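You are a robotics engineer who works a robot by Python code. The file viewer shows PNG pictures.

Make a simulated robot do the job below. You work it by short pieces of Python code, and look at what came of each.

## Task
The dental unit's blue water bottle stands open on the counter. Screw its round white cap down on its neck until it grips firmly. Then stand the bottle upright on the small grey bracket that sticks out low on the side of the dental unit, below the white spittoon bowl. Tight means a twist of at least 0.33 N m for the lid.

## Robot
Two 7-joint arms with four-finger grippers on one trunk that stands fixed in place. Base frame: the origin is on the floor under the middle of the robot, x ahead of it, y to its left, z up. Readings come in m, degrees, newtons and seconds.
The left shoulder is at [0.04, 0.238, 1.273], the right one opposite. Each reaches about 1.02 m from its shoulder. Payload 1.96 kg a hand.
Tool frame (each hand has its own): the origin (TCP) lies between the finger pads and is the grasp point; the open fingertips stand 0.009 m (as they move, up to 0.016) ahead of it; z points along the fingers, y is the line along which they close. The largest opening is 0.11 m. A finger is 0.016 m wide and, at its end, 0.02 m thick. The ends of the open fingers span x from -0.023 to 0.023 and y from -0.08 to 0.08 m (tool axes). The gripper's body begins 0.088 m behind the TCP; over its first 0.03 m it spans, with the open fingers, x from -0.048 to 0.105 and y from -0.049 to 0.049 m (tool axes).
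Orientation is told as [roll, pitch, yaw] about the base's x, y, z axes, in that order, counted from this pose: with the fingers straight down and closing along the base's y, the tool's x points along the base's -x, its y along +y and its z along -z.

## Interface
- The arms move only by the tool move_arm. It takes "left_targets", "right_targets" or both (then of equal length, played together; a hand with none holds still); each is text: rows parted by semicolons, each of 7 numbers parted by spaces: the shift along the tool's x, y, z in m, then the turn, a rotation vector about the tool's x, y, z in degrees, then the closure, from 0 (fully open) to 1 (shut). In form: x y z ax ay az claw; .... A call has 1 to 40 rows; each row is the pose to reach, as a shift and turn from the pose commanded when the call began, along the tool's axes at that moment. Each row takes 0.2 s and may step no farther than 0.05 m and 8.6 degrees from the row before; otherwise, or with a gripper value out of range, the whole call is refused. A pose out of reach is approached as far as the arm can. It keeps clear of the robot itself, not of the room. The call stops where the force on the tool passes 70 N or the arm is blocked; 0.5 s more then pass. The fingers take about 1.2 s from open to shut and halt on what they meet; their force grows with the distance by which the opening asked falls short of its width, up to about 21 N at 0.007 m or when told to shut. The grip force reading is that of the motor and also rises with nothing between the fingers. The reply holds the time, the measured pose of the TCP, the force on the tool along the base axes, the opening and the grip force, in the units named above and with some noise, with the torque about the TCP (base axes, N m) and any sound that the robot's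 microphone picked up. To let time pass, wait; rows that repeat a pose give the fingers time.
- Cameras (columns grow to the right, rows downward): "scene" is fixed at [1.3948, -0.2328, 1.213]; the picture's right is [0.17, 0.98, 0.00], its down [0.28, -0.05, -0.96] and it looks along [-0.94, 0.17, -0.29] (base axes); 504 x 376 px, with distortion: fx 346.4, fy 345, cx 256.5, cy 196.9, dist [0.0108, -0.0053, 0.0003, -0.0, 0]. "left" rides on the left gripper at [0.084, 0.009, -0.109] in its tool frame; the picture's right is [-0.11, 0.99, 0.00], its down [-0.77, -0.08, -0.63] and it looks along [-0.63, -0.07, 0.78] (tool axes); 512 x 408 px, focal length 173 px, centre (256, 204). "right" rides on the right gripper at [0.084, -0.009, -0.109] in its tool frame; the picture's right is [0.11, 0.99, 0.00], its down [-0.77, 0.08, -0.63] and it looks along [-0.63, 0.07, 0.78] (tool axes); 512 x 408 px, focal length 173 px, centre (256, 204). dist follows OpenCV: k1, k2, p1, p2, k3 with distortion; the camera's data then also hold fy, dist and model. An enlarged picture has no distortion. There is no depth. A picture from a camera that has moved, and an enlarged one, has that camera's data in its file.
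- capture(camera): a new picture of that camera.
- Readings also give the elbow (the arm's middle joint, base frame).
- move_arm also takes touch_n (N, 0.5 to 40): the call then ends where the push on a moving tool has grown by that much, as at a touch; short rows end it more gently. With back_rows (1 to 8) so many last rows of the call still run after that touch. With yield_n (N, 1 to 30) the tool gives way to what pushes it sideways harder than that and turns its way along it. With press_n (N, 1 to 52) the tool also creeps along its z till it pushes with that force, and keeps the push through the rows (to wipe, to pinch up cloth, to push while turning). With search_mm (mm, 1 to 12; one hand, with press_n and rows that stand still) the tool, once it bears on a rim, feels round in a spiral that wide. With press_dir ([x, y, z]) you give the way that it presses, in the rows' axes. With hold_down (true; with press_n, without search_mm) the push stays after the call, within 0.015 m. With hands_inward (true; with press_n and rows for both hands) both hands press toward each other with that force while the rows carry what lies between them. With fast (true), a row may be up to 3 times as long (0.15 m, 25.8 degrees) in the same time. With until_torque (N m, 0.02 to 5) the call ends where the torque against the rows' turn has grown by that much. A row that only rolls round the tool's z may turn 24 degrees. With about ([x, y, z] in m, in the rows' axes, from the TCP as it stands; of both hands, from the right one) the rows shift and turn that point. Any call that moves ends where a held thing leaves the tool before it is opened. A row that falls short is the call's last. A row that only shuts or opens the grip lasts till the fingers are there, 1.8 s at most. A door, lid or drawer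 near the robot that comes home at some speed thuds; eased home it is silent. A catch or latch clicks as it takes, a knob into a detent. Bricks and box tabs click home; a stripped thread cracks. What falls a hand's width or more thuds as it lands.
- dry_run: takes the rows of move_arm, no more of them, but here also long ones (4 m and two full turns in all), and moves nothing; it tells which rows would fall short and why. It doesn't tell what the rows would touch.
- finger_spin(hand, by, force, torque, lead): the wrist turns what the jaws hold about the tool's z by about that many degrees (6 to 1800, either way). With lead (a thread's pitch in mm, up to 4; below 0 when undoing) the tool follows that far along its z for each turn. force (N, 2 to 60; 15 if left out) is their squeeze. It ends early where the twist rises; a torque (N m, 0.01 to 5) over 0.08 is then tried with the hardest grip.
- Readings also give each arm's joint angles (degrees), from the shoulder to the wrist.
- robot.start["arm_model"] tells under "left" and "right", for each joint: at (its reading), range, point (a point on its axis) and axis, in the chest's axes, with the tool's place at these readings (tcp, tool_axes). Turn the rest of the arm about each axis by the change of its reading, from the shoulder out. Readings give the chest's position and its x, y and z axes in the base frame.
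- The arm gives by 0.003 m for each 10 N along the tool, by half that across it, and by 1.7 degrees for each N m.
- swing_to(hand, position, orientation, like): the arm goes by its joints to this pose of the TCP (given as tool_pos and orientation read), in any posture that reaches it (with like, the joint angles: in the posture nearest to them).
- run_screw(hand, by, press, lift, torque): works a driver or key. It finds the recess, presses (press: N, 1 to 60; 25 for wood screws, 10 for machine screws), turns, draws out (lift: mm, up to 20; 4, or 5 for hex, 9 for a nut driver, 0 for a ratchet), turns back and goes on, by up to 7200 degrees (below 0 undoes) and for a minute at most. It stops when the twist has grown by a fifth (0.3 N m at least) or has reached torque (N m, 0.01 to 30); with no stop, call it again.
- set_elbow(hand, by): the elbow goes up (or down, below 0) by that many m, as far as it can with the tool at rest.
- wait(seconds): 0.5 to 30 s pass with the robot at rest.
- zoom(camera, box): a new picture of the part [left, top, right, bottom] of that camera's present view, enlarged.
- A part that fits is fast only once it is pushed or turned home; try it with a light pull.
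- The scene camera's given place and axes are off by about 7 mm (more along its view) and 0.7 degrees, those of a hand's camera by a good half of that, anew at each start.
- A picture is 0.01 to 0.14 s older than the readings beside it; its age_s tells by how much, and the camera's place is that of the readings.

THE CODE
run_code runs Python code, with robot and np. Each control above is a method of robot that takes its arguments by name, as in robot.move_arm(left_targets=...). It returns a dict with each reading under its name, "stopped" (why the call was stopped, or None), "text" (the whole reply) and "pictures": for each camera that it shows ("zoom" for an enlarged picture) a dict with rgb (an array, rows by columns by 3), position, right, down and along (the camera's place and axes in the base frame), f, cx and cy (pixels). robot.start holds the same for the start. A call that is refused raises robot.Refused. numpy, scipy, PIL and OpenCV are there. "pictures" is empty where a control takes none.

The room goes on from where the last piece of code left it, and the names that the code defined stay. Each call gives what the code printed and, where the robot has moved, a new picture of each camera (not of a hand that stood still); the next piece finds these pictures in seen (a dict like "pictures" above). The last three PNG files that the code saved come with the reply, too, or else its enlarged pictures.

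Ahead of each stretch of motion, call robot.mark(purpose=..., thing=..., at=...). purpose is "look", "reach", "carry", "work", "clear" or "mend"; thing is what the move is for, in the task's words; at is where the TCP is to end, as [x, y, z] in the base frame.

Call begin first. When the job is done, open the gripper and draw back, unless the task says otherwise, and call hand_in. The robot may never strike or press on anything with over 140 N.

Request:
begin()

```text
The code runs in /workdir/runs/start0.
time: 0.0
left_tool_pos: [0.4357, 0.0963, 1.257]
left_orientation: [-0.1, 0.0, -13.4]
left_contact_force: [-0.9, 0.7, -0.8]
left_torque: [0.0, -0.02, -0.01]
left_opening: 0.11
left_finger_force: 0.0
left_joint angles: [114.3, 30.9, -85.1, 117.7, -102.5, 117.0, -143.7]
left_elbow: [0.4007, 0.4391, 1.4377]
right_tool_pos: [0.3808, -0.233, 1.2608]
right_orientation: [0.0, 0.0, -13.4]
right_contact_force: [-0.1, -0.1, -0.5]
right_torque: [-0.03, 0.0, -0.02]
right_opening: 0.1099
right_finger_force: 0.2
right_joint angles: [105.4, 49.3, -68.3, 129.8, -112.0, 137.8, -131.5]
right_elbow: [0.3339, -0.556, 1.3665]
chest position: [-0.0004, 0.0007, 1.2744]
chest axes: [[1.0, 0.0, 0.0], [0.0, 1.0, 0.0], [0.0, 0.0, 1.0]]
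at 0 s; pictures: scene, right, left
```

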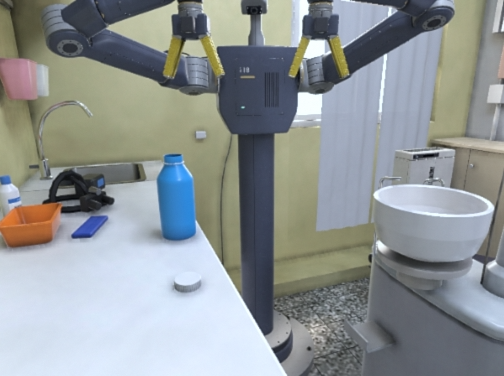

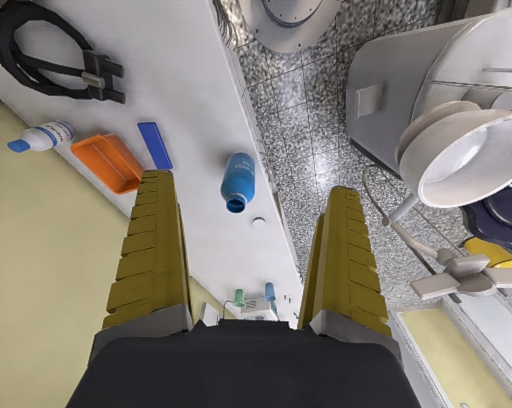

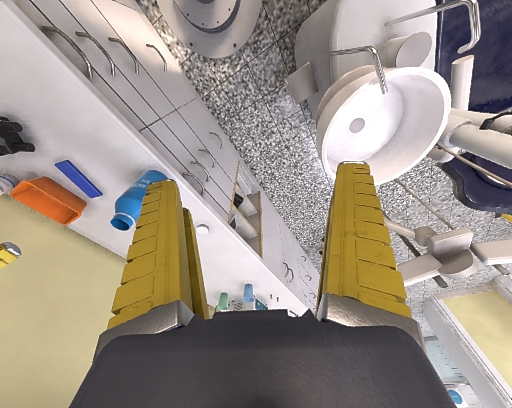

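```python
import numpy as np, cv2
from PIL import Image
S=robot.start
print(S.keys())
for k,v in S['pictures'].items():
    print(k,{a:(b if a!='rgb' else b.shape) for a,b in v.items()})
print(S['arm_model'])
z1=robot.zoom(camera='scene',box=[130,140,250,300])
print(z1['text'])
print({a:(b if a!='rgb' else b.shape) for a,b in z1['pictures']['zoom'].items()})
z2=robot.zoom(camera='scene',box=[320,240,504,376])
z3=robot.zoom(camera='right',box=[195,140,295,240])
```

```text
dict_keys(['stopped', 'text', 'time', 'left_tool_pos', 'left_orientation', 'left_contact_force', 'left_torque', 'left_opening', 'left_finger_force', 'left_joint angles', 'left_elbow', 'right_tool_pos', 'right_orientation', 'right_contact_force', 'right_torque', 'right_opening', 'right_finger_force', 'right_joint angles', 'right_elbow', 'chest position', 'chest axes', 'pictures', 'arm_model'])
scene {'position': array([ 1.3948, -0.2328,  1.213 ]), 'right': array([0.1729, 0.9849, 0.    ]), 'down': array([ 0.2813, -0.0494, -0.9584]), 'along': array([-0.9439,  0.1657, -0.2856]), 'f': 346.4, 'cx': 256.5, 'cy': 196.9, 'fy': 345.0, 'dist': array([ 0.0108, -0.0053,  0.0003, -0.    ,  0.    ]), 'model': 'radial', 'age_s': 0.1, 'rgb': (376, 504, 3)}
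right {'position': array([ 0.2977, -0.2234,  1.3706]), 'right': array([0.1282, 0.9917, 0.0017]), 'down': array([ 0.7696, -0.1005,  0.6305]), 'along': array([ 0.6255, -0.0795, -0.7762]), 'f': 173.0, 'cx': 256.0, 'cy': 204.0, 'age_s': 0.119, 'rgb': (408, 512, 3)}
left {'position': array([0.3571, 0.1251, 1.366 ]), 'right': array([ 0.3344,  0.9425, -0.0016]), 'down': array([ 0.7326, -0.2588,  0.6295]), 'along': array([ 0.5929, -0.2117, -0.7769]), 'f': 173.0, 'cx': 256.0, 'cy': 204.0, 'age_s': 0.11, 'rgb': (408, 512, 3)}
{'left': {'at': [114.31, 30.9, -85.1, 117.68, -102.5, 116.96, -143.66], 'range': [[-66.0, 170.0], [-23.0, 147.0], [-147.0, 147.0], [2.0, 144.0], [-164.0, 164.0], [-164.0, 164.0], [-172.0, 172.0]], 'point': [[0.04, 0.1611, 0.0], [0.04, 0.2383, 0.0], [0.1438, 0.3065, 0.0469], [0.4003, 0.4373, 0.1659], [0.4319, 0.3297, 0.1907], [0.4362, 0.0972, 0.212], [0.4362, 0.0971, 0.157]], 'axis': [[0.0, -1.0, 0.0], [-0.4116, 0.0, 0.9113], [-0.782, -0.5135, -0.3532], [0.4501, -0.0733, -0.8899], [-0.0185, 0.9956, -0.0914], [0.6611, 0.5604, 0.4989], [0.0006, 0.0016, 1.0]], 'slides': [False, False, False, False, False, False, False], 'tcp': [0.4361, 0.0968, -0.0158], 'tool_axes': [[-0.9728, 0.2318, 0.0002], [0.2318, 0.9728, -0.0017], [-0.0006, -0.0016, -1.0]]}, 'right': {'at': [105.39, 49.27, -68.31, 129.81, -112.02, 137.84, -131.46], 'range': [[-66.0, 170.0], [-23.0, 147.0], [-147.0, 147.0], [2.0, 144.0], [-164.0, 164.0], [-164.0, 164.0], [-172.0, 172.0]], 'point': [[0.04, -0.1611, 0.0], [0.04, -0.2383, 0.0], [0.1235, -0.3389, 0.023], [0.3376, -0.5536, 0.0946], [0.3707, -0.4555, 0.1442], [0.3808, -0.2334, 0.2157], [0.3808, -0.2333, 0.1607]], 'axis': [[0.0, -1.0, 0.0], [0.2654, 0.0, -0.9642], [0.6291, -0.7578, 0.1731], [-0.5165, -0.2411, 0.8216], [0.0434, 0.9509, 0.3063], [-0.4971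, 0.7095, -0.4995], [-0.0004, 0.0007, -1.0]], 'slides': [False, False, False, False, False, False, False], 'tcp': [0.3807, -0.2332, -0.0122], 'tool_axes': [[-0.9723, 0.2339, 0.0006], [0.2339, 0.9723, 0.0006], [-0.0004, 0.0007, -1.0]]}}
2.34 times; it has an f, cx and cy of its own
{'position': array([ 1.3948, -0.2328,  1.213 ]), 'right': array([0.1729, 0.9849, 0.    ]), 'down': array([ 0.2813, -0.0494, -0.9584]), 'along': array([-0.9439,  0.1657, -0.2856]), 'f': 812.3, 'cx': 407.6, 'cy': 133.8, 'age_s': 0.1, 'rgb': (376, 504, 3)}
at 0 s; pictures: 002_zoom.png, 003_zoom.png, 004_zoom.png
```

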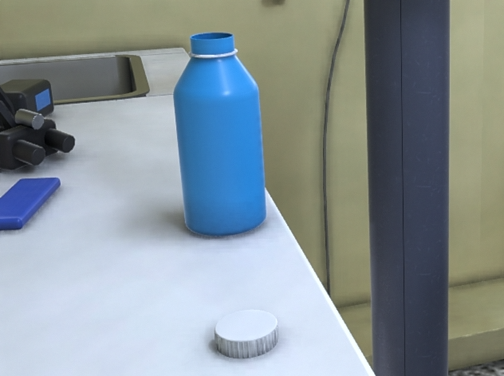

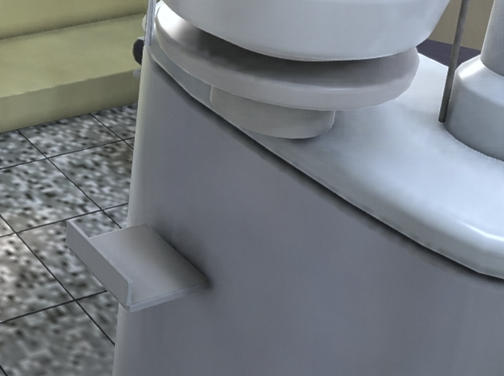

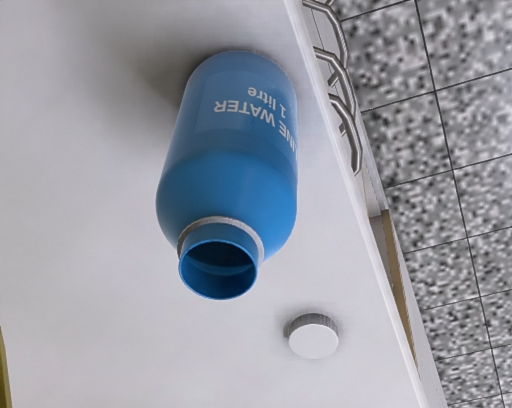

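```python
def Z(cam,box):
    r=robot.zoom(camera=cam,box=box); return r['pictures']['zoom']
def ray(p,u,v):
    d=np.array(p['along'])+np.array(p['right'])*(u-p['cx'])/p['f']+np.array(p['down'])*(v-p['cy'])/p.get('fy',p['f'])
    return np.array(p['position']),d/np.linalg.norm(d)
def tri(*obs):
    A=np.zeros((3,3));b=np.zeros(3);rs=[ray(*o) for o in obs]
    for o,d in rs:
        M=np.eye(3)-np.outer(d,d);A+=M;b+=M@o
    x=np.linalg.solve(A,b)
    return x,[round(float(np.linalg.norm(np.cross(x-o,d))),4) for o,d in rs]
def proj(p,X):
    d=np.array(X)-np.array(p['position'])
    z=d@np.array(p['along'])
    return np.stack([p['cx']+p['f']*(d@np.array(p['right']))/z,p['cy']+p.get('fy',p['f'])*(d@np.array(p['down']))/z],-1)
def onz(p,u,v,z):
    o,d=ray(p,u,v);return o+d*(z-o[2])/d[2]
def save(p,name,s=2):
    im=Image.fromarray(np.asarray(p['rgb'] if isinstance(p,dict) else p).astype(np.uint8));im=im.resize((im.width*s,im.height*s),Image.BICUBIC);im.save(name)
sb=Z('scene',[135,145,215,245]); save(sb,'a.png')
rb=Z('right',[200,147,285,232]); save(rb,'b.png')
lb=Z('left',[105,155,220,245]); save(lb,'c.png')
```

```text
at 0 s; pictures: a.png, b.png, c.png
```

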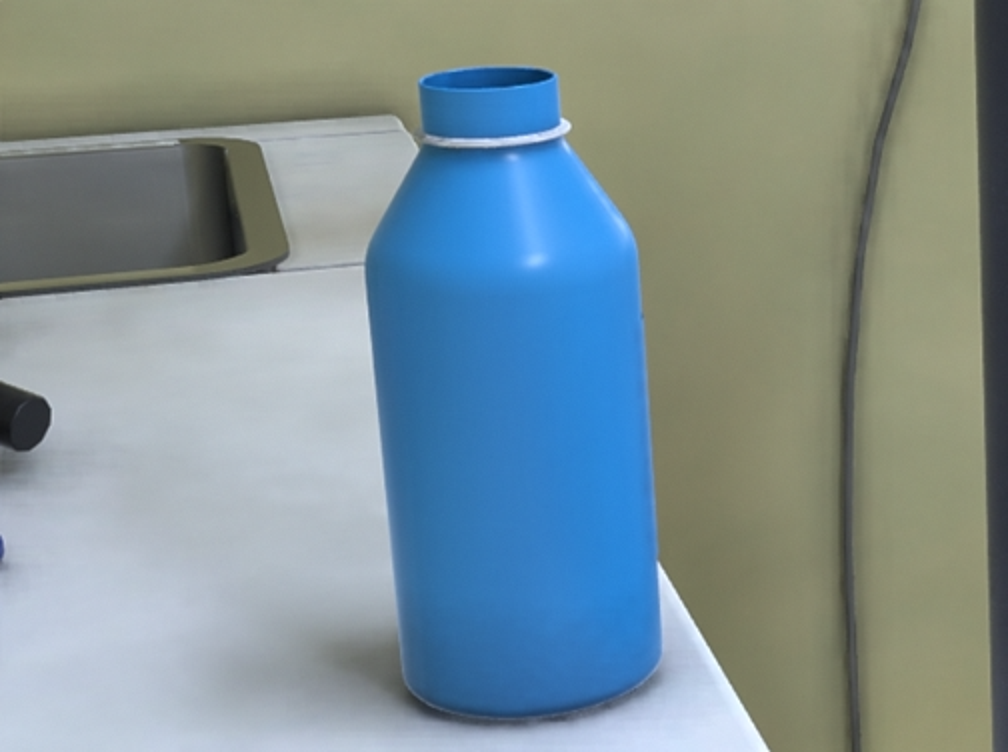

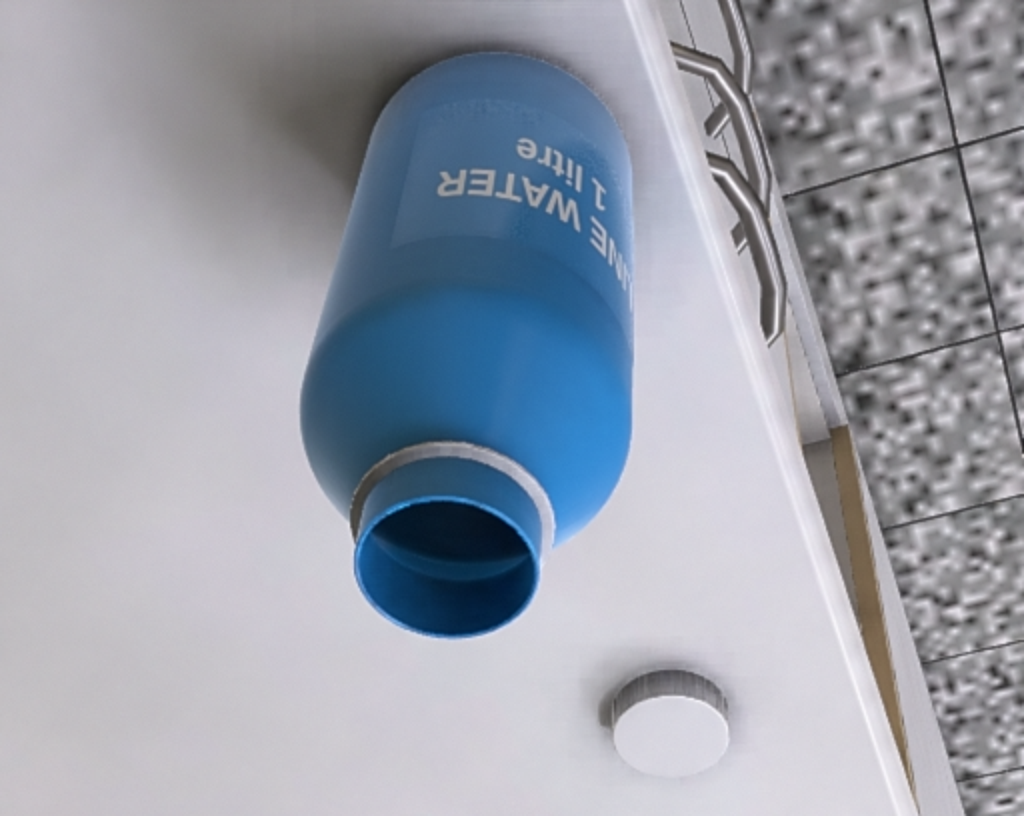

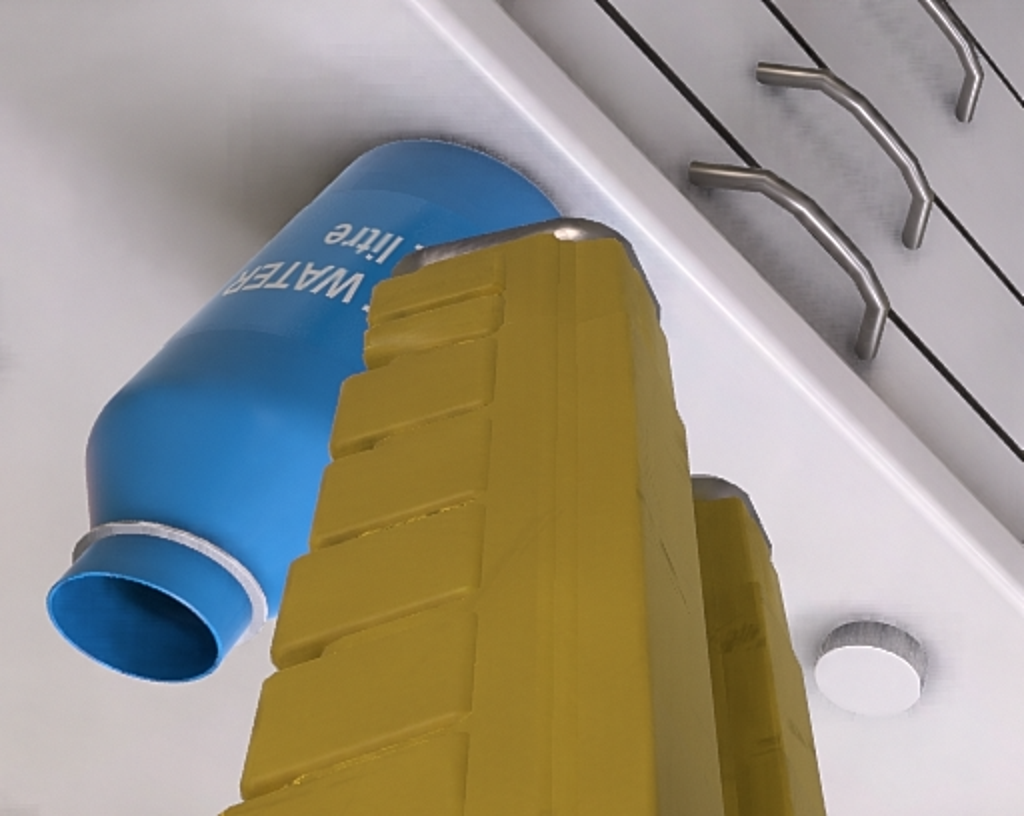

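```python
h=lambda p,u,v:(p,(u+.5)/2-.5,(v+.5)/2-.5)
N,e=tri(h(sb,488,78),h(rb,448,567),h(lb,134,627));print(N,e)
print(tri(h(rb,448,567),h(lb,134,627)))
zz=z1['pictures']['zoom']
C,e=tri((zz,246,324),h(rb,671,736),h(lb,868,680));print(C,e)
print(tri(h(rb,671,736),h(lb,868,680)))
sk=Z('scene',[335,305,415,365]); save(sk,'a.png')
rk=Z('right',[335,65,415,135]); save(rk,'b.png')
lk=Z('left',[265,45,345,120]); save(lk,'c.png')
```

```text
[ 0.53556825 -0.29344203  1.07045071] [0.0051, 0.0068, 0.0027]
(array([ 0.53975568, -0.30053737,  1.06504871]), [0.0032, 0.0032])
[ 0.79322098 -0.26731209  0.87745109] [0.007, 0.0081, 0.003]
(array([ 0.8022478 , -0.27515045,  0.8682422 ]), [0.0037, 0.0037])
at 0 s; pictures: a.png, b.png, c.png
```

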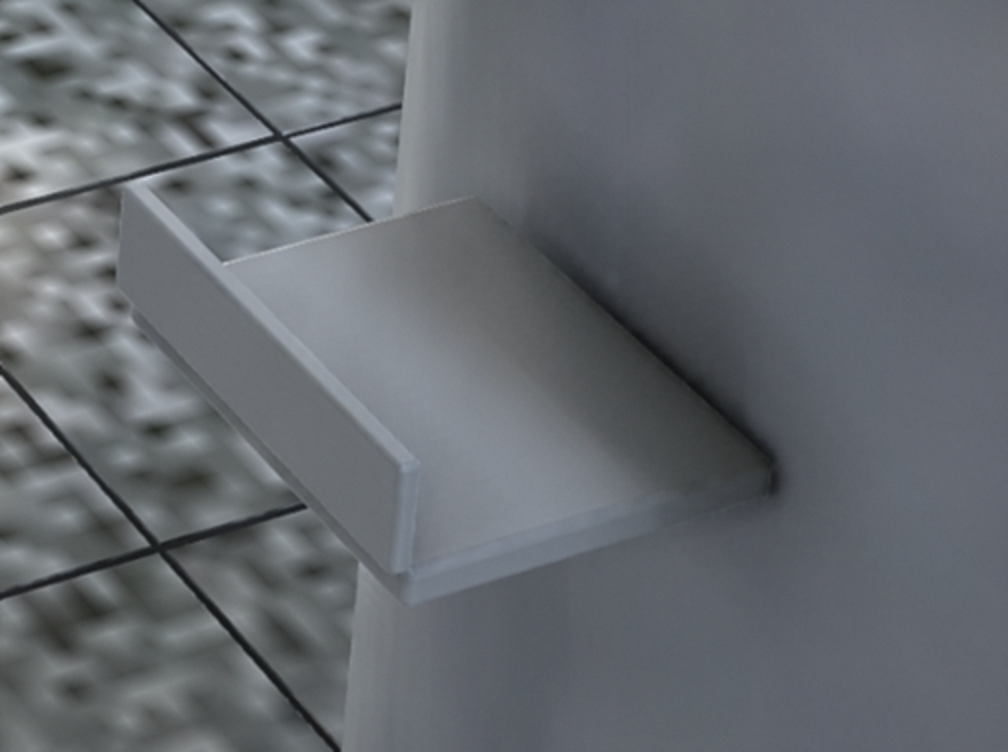

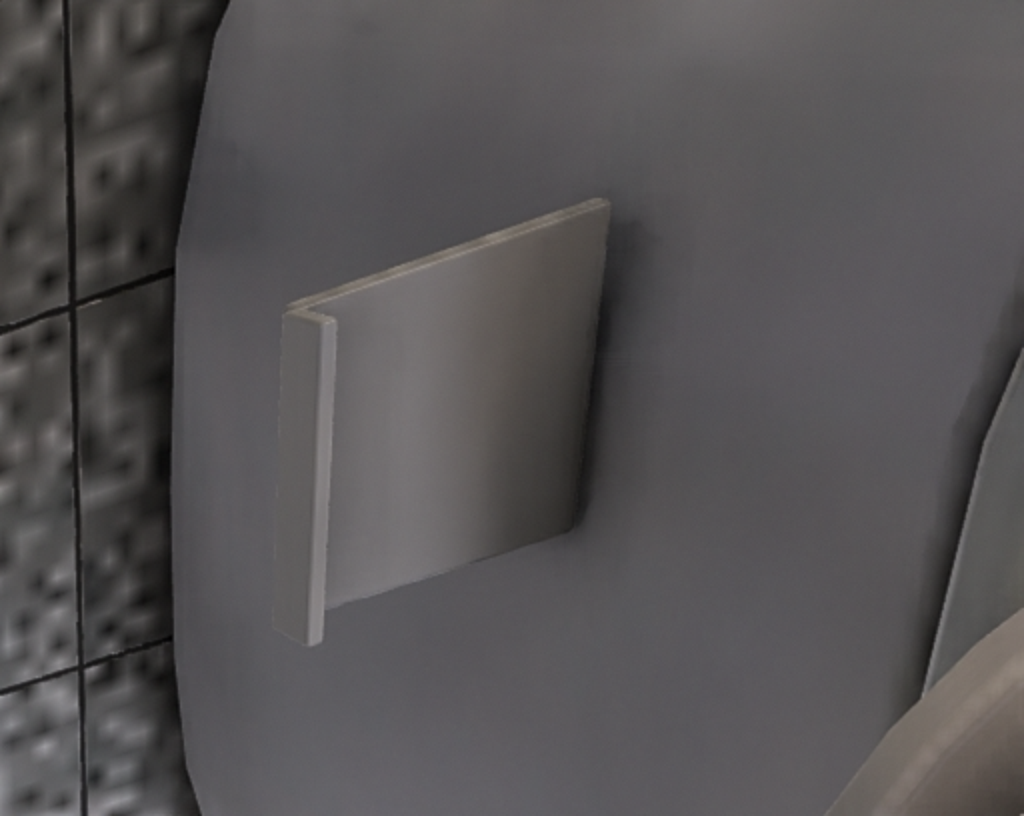

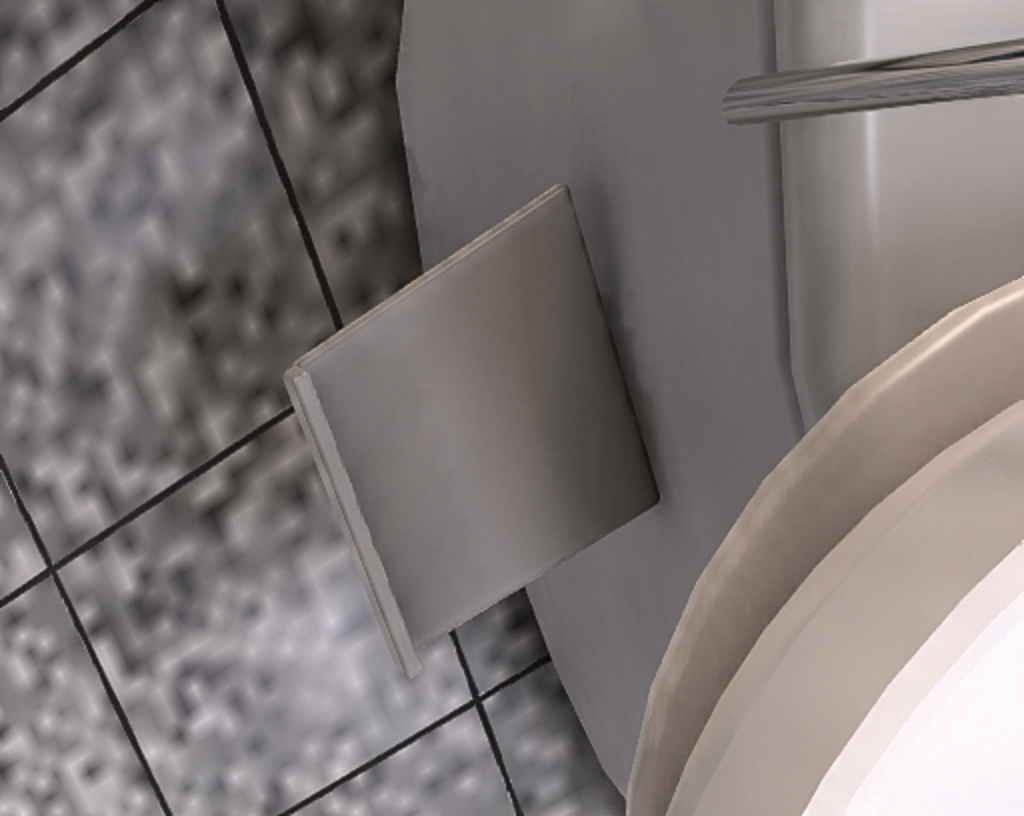

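```python
K={'A':((133,183),(329,319),(303,374)),'B':((409,464),(315,642),(414,674)),'C':((475,198),(608,205),(567,190)),'D':((773,463),(575,528),(659,500))}
for k,(a,b,c) in K.items():
    print(k,tri(h(sk,*a),h(rk,*b),h(lk,*c)))
sw=Z('scene',[330,150,504,376]); save(sw,'a.png')
rw=Z('right',[330,50,512,230]); save(rw,'b.png')
lw=Z('left',[275,25,465,200]); save(lw,'c.png')
```

```text
A (array([0.45113081, 0.22661284, 0.47217882]), [0.0124, 0.0106, 0.0055])
B (array([0.56756   , 0.24751703, 0.472323  ]), [0.0125, 0.0098, 0.0063])
C (array([0.43257095, 0.33912458, 0.43901043]), [0.0129, 0.0103, 0.0061])
D (array([0.5464217 , 0.36139103, 0.43863328]), [0.0134, 0.0096, 0.0071])
at 0 s; pictures: a.png, b.png, c.png
```

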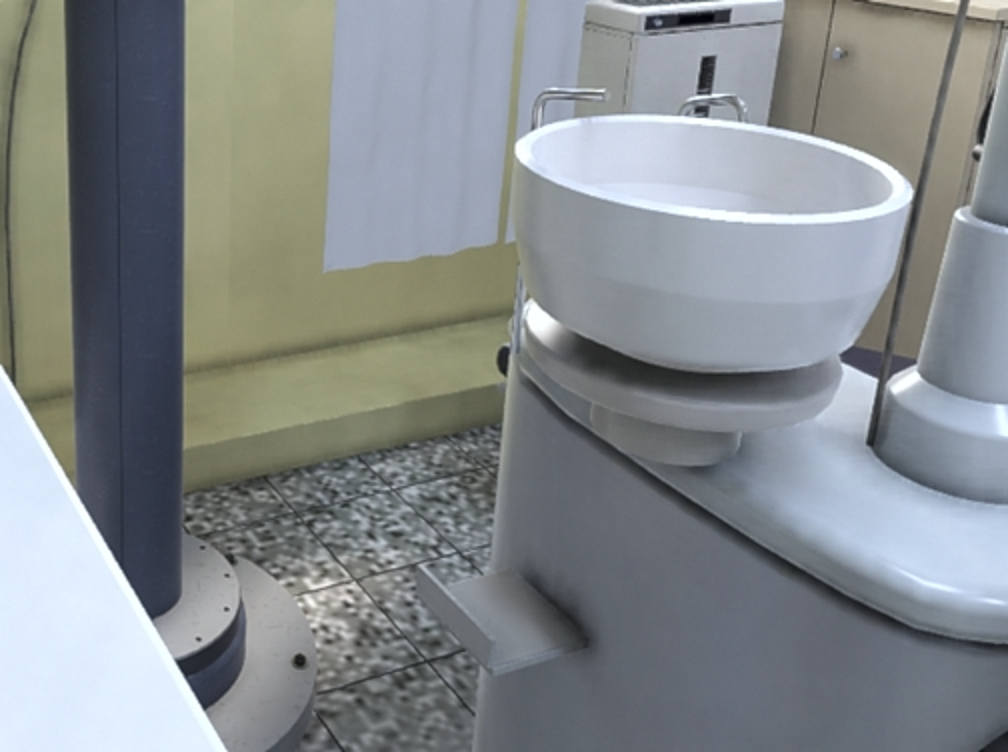

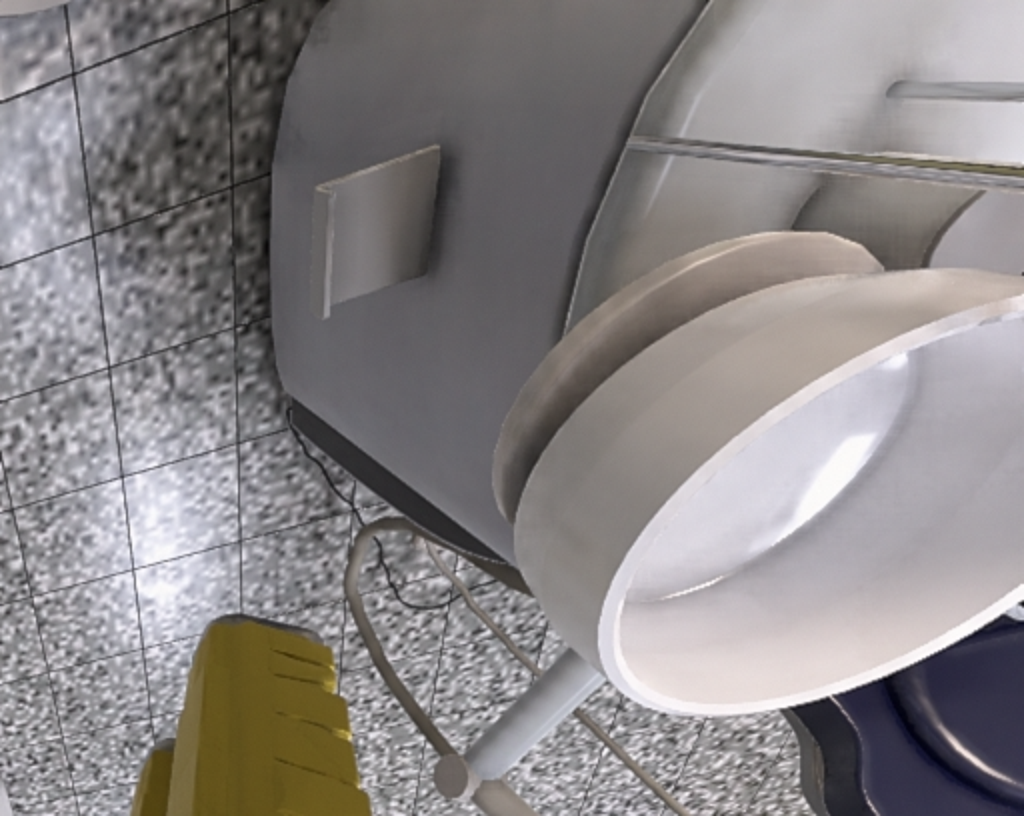

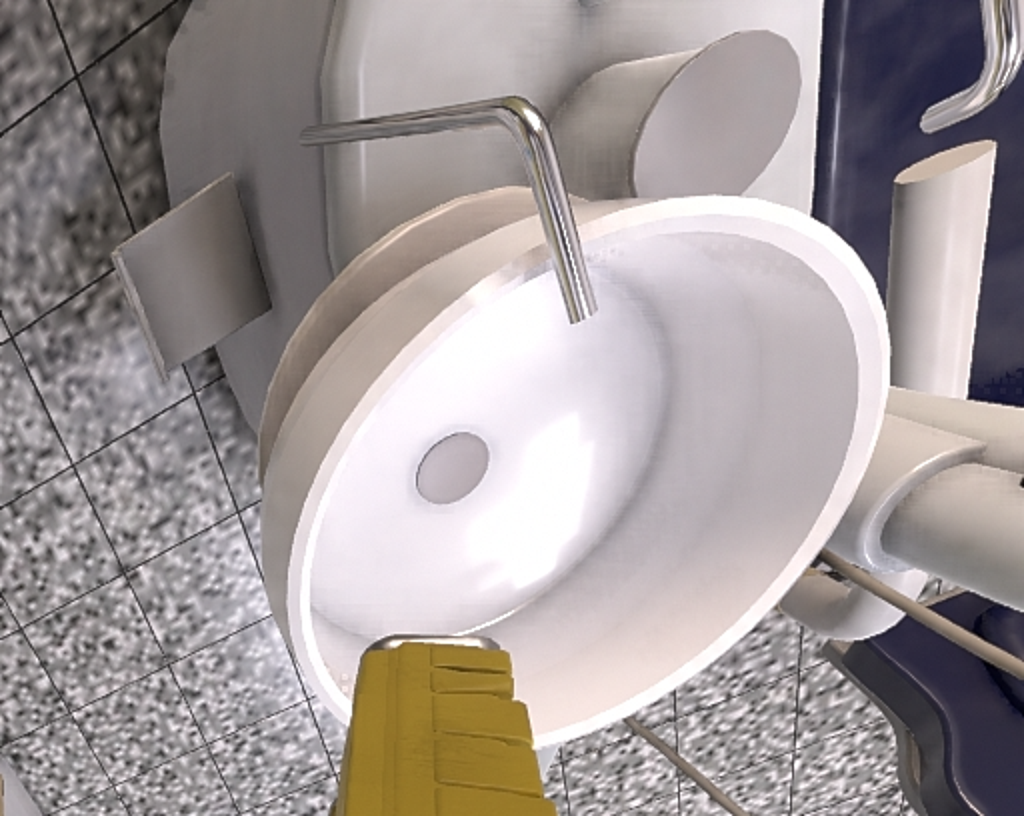

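```python
for nm,p,pts in [('sk',sk,[(280,135),(158,548)]),('rk',rk,[(73,305),(81,665)]),('lk',lk,[(52,568),(478,698)]),
 ('sw',sw,[(265,478),(358,581),(393,491),(462,556),(428,660),(315,712)]),
 ('rw',rw,[(74,73),(93,236),(108,368),(122,476),(133,566),(230,10),(233,186),(236,328),(238,444),(240,541)]),
 ('lw',lw,[(14,338),(75,466),(124,570),(196,393),(241,510),(166,656)])]:
    print(nm,[np.round(onz(*h(p,*q),0)[:2],3).tolist() for q in pts])
sf=Z('scene',[155,0,245,90]); save(sf,'a.png')
sg=Z('scene',[275,0,365,90]); save(sg,'b.png')
sc=Z('scene',[150,250,234,313]); save(sc,'c.png')
```

```text
sk [[-0.178, 0.623], [0.062, 0.457]]
rk [[0.51, 0.299], [0.708, 0.336]]
lk [[0.537, 0.107], [0.697, 0.344]]
sw [[-0.459, 0.362], [-0.136, 0.424], [-0.375, 0.585], [-0.169, 0.623], [0.058, 0.46], [0.129, 0.26]]
rw [[0.347, 0.062], [0.547, 0.098], [0.746, 0.134], [0.943, 0.172], [1.135, 0.208], [0.307, 0.263], [0.509, 0.299], [0.71, 0.337], [0.908, 0.373], [1.106, 0.409]]
lw [[0.539, 0.109], [0.738, 0.146], [0.928, 0.181], [0.699, 0.346], [0.894, 0.385], [1.112, 0.218]]
at 0 s; pictures: a.png, b.png, c.png
```

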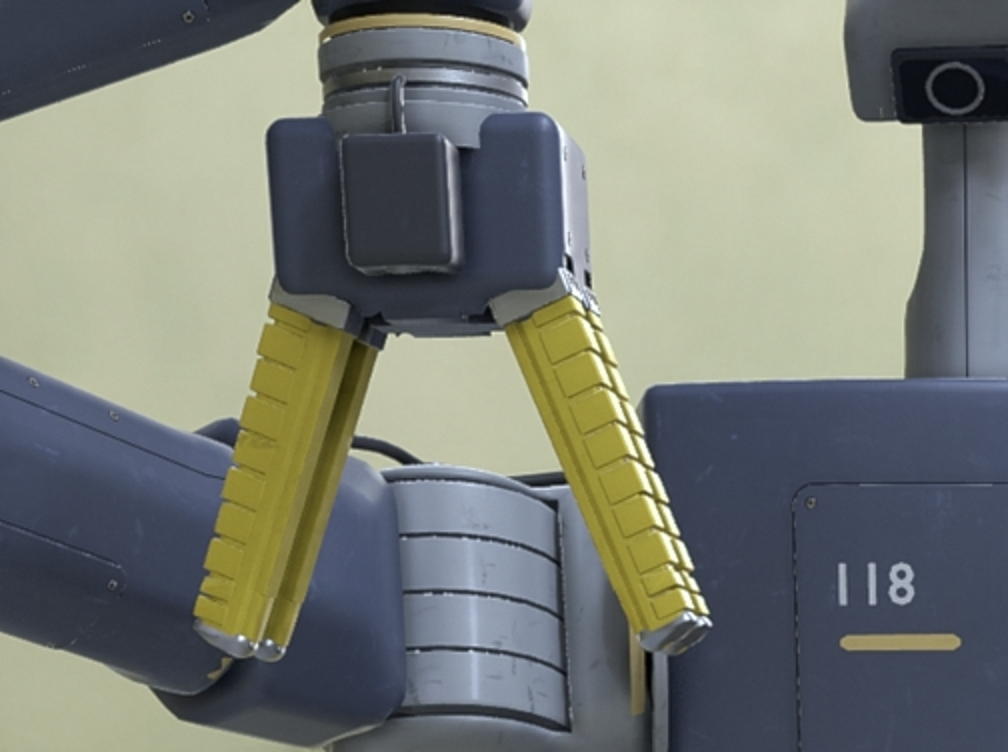

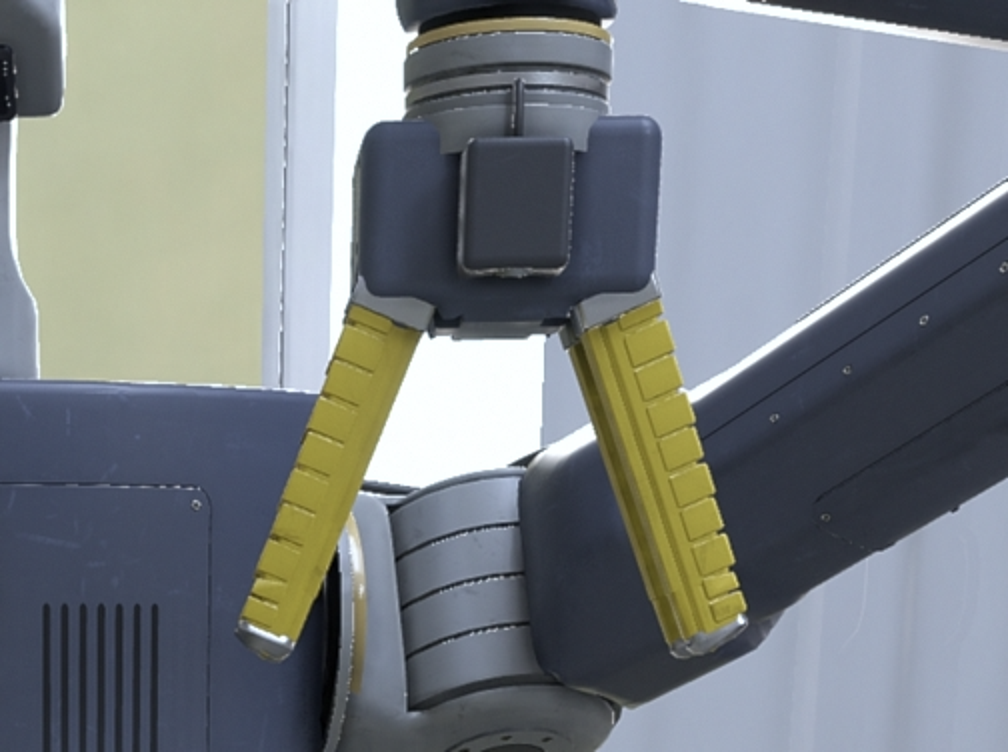

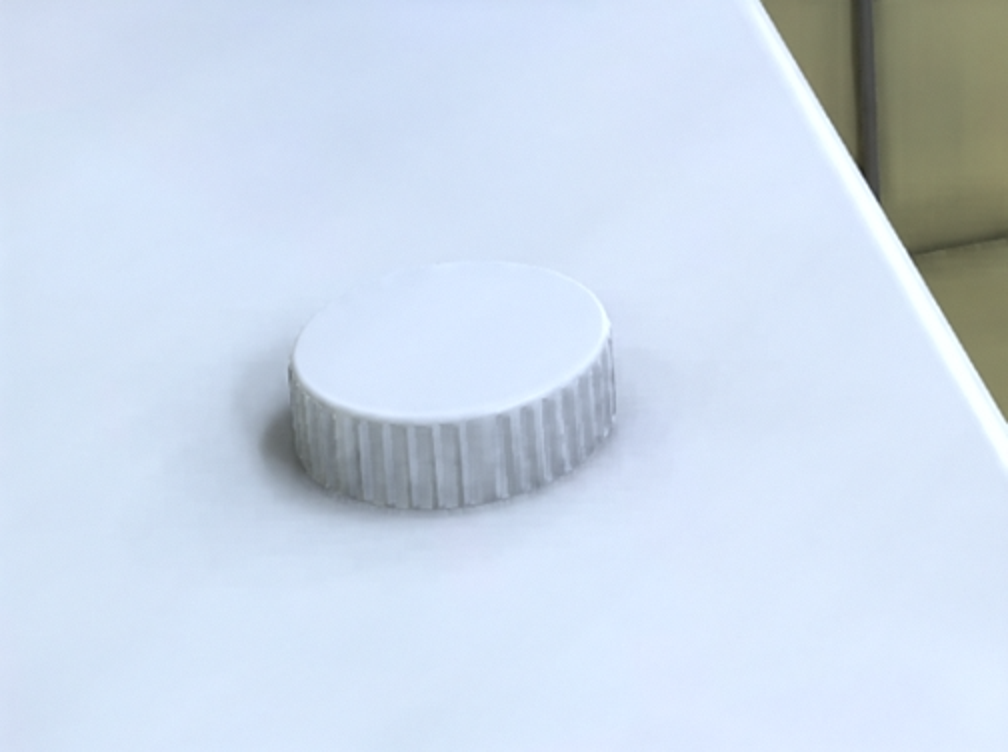

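```python
from scipy.optimize import least_squares
from scipy.spatial.transform import Rotation as Rot
for p in (sb,sk,sw,sf,sg,sc,zz): p['cam']='scene'
for p in (rb,rk,rw): p['cam']='right'
for p in (lb,lk,lw): p['cam']='left'
def corr(p,E):
    e=E[p['cam']]
    R=np.array([p['right'],p['down'],p['along']]).T
    R2=R@Rot.from_rotvec(e[3:]).as_matrix()
    q=dict(p);q['position']=np.array(p['position'])+R@e[:3];q['right'],q['down'],q['along']=R2.T
    return q
PT={'N':[h(sb,488,78),h(rb,448,567),h(lb,134,627)],'C':[h(sc,451,340),h(rb,671,736),h(lb,868,680)]}
for k,(a,b,c) in K.items(): PT['k'+k]=[h(sk,*a),h(rk,*b),h(lk,*c)]
PT['spout']=[h(sw,605,95),h(lw,583,317)]
FL=[]
for p,pts in [(sk,[(280,135),(158,548)]),(rk,[(73,305),(81,665)]),(lk,[(52,568),(478,698)]),
 (sw,[(358,581),(393,491),(428,660)]),
 (rw,[(74,73),(93,236),(108,368),(122,476),(233,186),(236,328),(240,541)]),
 (lw,[(14,338),(75,466),(196,393)])]:
    for q in pts: FL.append(h(p,*q))
g0=np.array([0.51,0.299,np.radians(10.5),0.2])
def grid(g,i,j):
    c,s=np.cos(g[2]),np.sin(g[2]);return np.array([g[0]+g[3]*(i*c-j*s),g[1]+g[3]*(i*s+j*c),0])
IJ=[]
for o in FL:
    X=onz(*o,0)[:2]-g0[:2];c,s=np.cos(g0[2]),np.sin(g0[2]);ij=np.array([X[0]*c+X[1]*s,-X[0]*s+X[1]*c])/0.2;IJ.append(np.round(ij));print(np.round(ij,2),end=' ')
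KN=[(h(sf,466,657),np.array(S['right_tool_pos'])-[0,0,.009]),(h(sg,482,659),np.array(S['left_tool_pos'])-[0,0,.009])]
names=list(PT)
def unpack(x):
    return {'scene':x[:6],'right':x[6:12],'left':x[12:18]},x[18:22],{n:x[22+3*i:25+3*i] for i,n in enumerate(names)}
def res(x):
    E,g,P=unpack(x);r=[]
    r+=list(E['scene']/np.array([.005,.005,.008,.008,.008,.008]))
    for c in('right','left'): r+=list(E[c]/np.array([.003,.003,.004,.005,.005,.005]))
    def ob(o,X,s=0.001): return list((proj(corr(o[0],E),X)-o[1:])/o[0]['f']/s)
    for n in names:
        for o in PT[n]: r+=ob(o,P[n])
    for o,ij in zip(FL,IJ): r+=ob(o,grid(g,*ij),0.0015)
    for o,X in KN: r+=ob(o,X,0.002)
    r+=[(P['kA'][2]-P['kB'][2])/.001,(P['kC'][2]-P['kD'][2])/.001]
    return np.array(r)
x0=np.r_[np.zeros(18),g0,np.concatenate([tri(*PT[n])[0] for n in names])]
sol=least_squares(res,x0);E,g,P=unpack(sol.x)
np.set_printoptions(precision=4,suppress=True,linewidth=150)
print('\n',sol.cost,len(sol.fun),np.abs(sol.fun).max());print(E,g);print(P)
cov=np.linalg.inv(sol.jac.T@sol.jac);print(np.sqrt(np.diag(cov)))
```

```text
[-3.09  2.22] [-2.06  1.18] [-0. -0.] [ 1.01 -0.  ] [-0.04 -0.97] [0.96 0.05] [-3.06  1.21] [-4.09  2.21] [-2.07  1.21] [-1.02 -1.02] [-0.   -1.02] [ 1.01 -1.03] [ 2.01 -1.02] [-0.01  0.  ] [1.02 0.  ] [ 3.03 -0.  ] [-0.03 -0.96] [ 0.98 -0.96] [0.97 0.06] 
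 12.325647962956234 102 1.4382620756596294
{'scene': array([-0.003 ,  0.0016, -0.001 , -0.0021, -0.0083,  0.0084]), 'right': array([ 0.0011, -0.0021, -0.0008,  0.0007,  0.0043,  0.0001]), 'left': array([-0.0007,  0.0028, -0.0002, -0.0029,  0.0003,  0.    ])} [0.5056 0.3055 0.1861 0.2029]
{'N': array([ 0.5382, -0.2973,  1.0688]), 'C': array([ 0.7967, -0.2705,  0.8758]), 'kA': array([0.4507, 0.2225, 0.4695]), 'kB': array([0.5671, 0.2437, 0.4698]), 'kC': array([0.4317, 0.3351, 0.4362]), 'kD': array([0.5455, 0.3574, 0.4363]), 'spout': array([0.4862, 0.3471, 0.9662])}
[0.0031 0.0031 0.0035 0.0023 0.003  0.0032 0.0017 0.002  0.0024 0.0029 0.0029 0.0029 0.002  0.002  0.0021 0.0031 0.0031 0.0029 0.0046 0.0041 0.0031
 0.0006 0.0027 0.0016 0.0016 0.0033 0.002  0.002  0.0034 0.0029 0.0022 0.0034 0.003  0.0022 0.0035 0.0031 0.0022 0.0035 0.0032 0.0023 0.0027 0.0022
 0.002 ]
at 0 s; pictures: none, as the robot has not moved
```

```python
def circ(c,r,n=120):
    t=np.linspace(0,2*np.pi,n);return np.array(c)+r*np.stack([np.cos(t),np.sin(t),0*t],1)
def overlay(p,curves,name,s=2,E_=None):
    q=corr(p,E_ or E);im=cv2.resize(np.asarray(p['rgb']).astype(np.uint8),None,fx=s,fy=s,interpolation=cv2.INTER_CUBIC)
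    for c in curves:
        uv=(proj(q,c)+.5)*s-.5
        cv2.polylines(im,[np.round(uv*16).astype(np.int32)],False,(255,0,0),1,cv2.LINE_AA,4)
    Image.fromarray(im).save(name)
def fitcirc(obs,x0,fix=None):
    def r(x):
        out=[np.linalg.norm(onz(corr(o[0],E),o[1],o[2],x[2])[:2]-x[:2])-x[3] for o in obs]
        if fix: out+= [10*(x[i]-v) for i,v in fix.items()]
        return out
    s=least_squares(r,x0);return s.x,np.abs(s.fun).max()
print('neck',fitcirc([h(rb,355,558),h(rb,541,575),h(rb,445,496),h(rb,455,638),h(lb,47,605),h(lb,100,572),h(lb,221,650),h(lb,170,683)],[*P['N'],.02],{2:P['N'][2]}))
print('cap',fitcirc([h(sc,290,368),h(sc,611,325),h(sc,430,421),h(sc,480,260)],[*P['C'],.02],{2:P['C'][2]}))
print('capbot',fitcirc([h(sc,430,508),h(sc,330,489),h(sc,560,476)],[*P['C'],.02],{0:P['C'][0],1:P['C'][1],3:.0255}))
print('base',fitcirc([h(sb,500,718),h(sb,420,700),h(sb,640,684),h(rb,500,52),h(rb,410,80),h(rb,600,98),h(lb,420,139),h(lb,520,175)],[.538,-.297,.86,.04]))
print('bowl',fitcirc([h(sw,515,150),h(sw,650,115),h(sw,913,192),h(sw,750,222),h(lw,288,600),h(lw,400,368),h(lw,720,195),h(lw,889,360),h(lw,700,672),h(rw,600,635),h(rw,700,715),h(rw,750,428),h(rw,900,670)],[.6,.38,.93,.15]))
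qs=corr(sb,E)
for nm,(u,v) in dict(shL=(366,268),shR=(638,252),botL=(402,670),botR=(662,650),ringL=(414,138),ringR=(571,126),nL=(419,82),nR=(557,75)).items():
    o,d=ray(*h(qs,u,v));t=(P['N']-o)[:2]@d[:2]/(d[:2]@d[:2]);X=o+t*d;print(nm,X[2],np.linalg.norm((X-P['N'])[:2]))
bx,by=P['N'][:2]
cs=[circ([bx,by,z],r) for z,r in[(1.0688,.0225),(1.05,.0255),(1.005,.045),(.86,.045)]]+[circ(P['C'],.0255),circ(P['C']-[0,0,.016],.0255)]
overlay(sb,cs,'a.png');overlay(rb,cs,'b.png')
s0=dict(S['pictures']['scene'],cam='scene');r0=dict(S['pictures']['right'],cam='right');l0=dict(S['pictures']['left'],cam='left')
print('edge',[onz(corr(s0,E),u,v,.86) for u,v in[(197,222),(286,375)]],[onz(corr(r0,E),u,v,.86) for u,v in[(213,5),(298,280)]])
print('things',[onz(corr(r0,E),u,v,.865) for u,v in[(155,122),(172,168),(125,100),(122,65),(140,170)]])
```

```text
neck (array([ 0.5389, -0.2975,  1.0688,  0.0219]), np.float64(0.00034046521378559846))
cap (array([ 0.7963, -0.2703,  0.8758,  0.0251]), np.float64(0.0001235133892854741))
capbot (array([ 0.7967, -0.2705,  0.8613,  0.0255]), np.float64(0.00016902458256912514))
base (array([ 0.5392, -0.2981,  0.8635,  0.0425]), np.float64(0.0006386833399915845))
bowl (array([0.6008, 0.3638, 0.9381, 0.1419]), np.float64(0.004744154700053682))
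shL 1.00924478424772 0.04385648042820829
shR 1.0086757699014532 0.04380010381474053
botL 0.8679574804470276 0.044708376526515894
botR 0.8657726281995708 0.04317174392870579
ringL 1.0508963880114333 0.02511497102023435
ringR 1.0520432208310728 0.024870312552271664
nL 1.068975921477276 0.02201305027809357
nR 1.0690212462772068 0.021573638841050933
edge [array([ 0.4528, -0.2519,  0.86  ]), array([ 1.043, -0.141,  0.86 ])] [array([ 0.1968, -0.292 ,  0.86  ]), array([ 1.3124, -0.0979,  0.86  ])]
things [array([ 0.3834, -0.5061,  0.865 ]), array([ 0.52  , -0.5194,  0.865 ]), array([ 0.3251, -0.5557,  0.865 ]), array([ 0.2602, -0.5213,  0.865 ]), array([ 0.5136, -0.6246,  0.865 ])]
at 0 s; pictures: a.png, b.png
```

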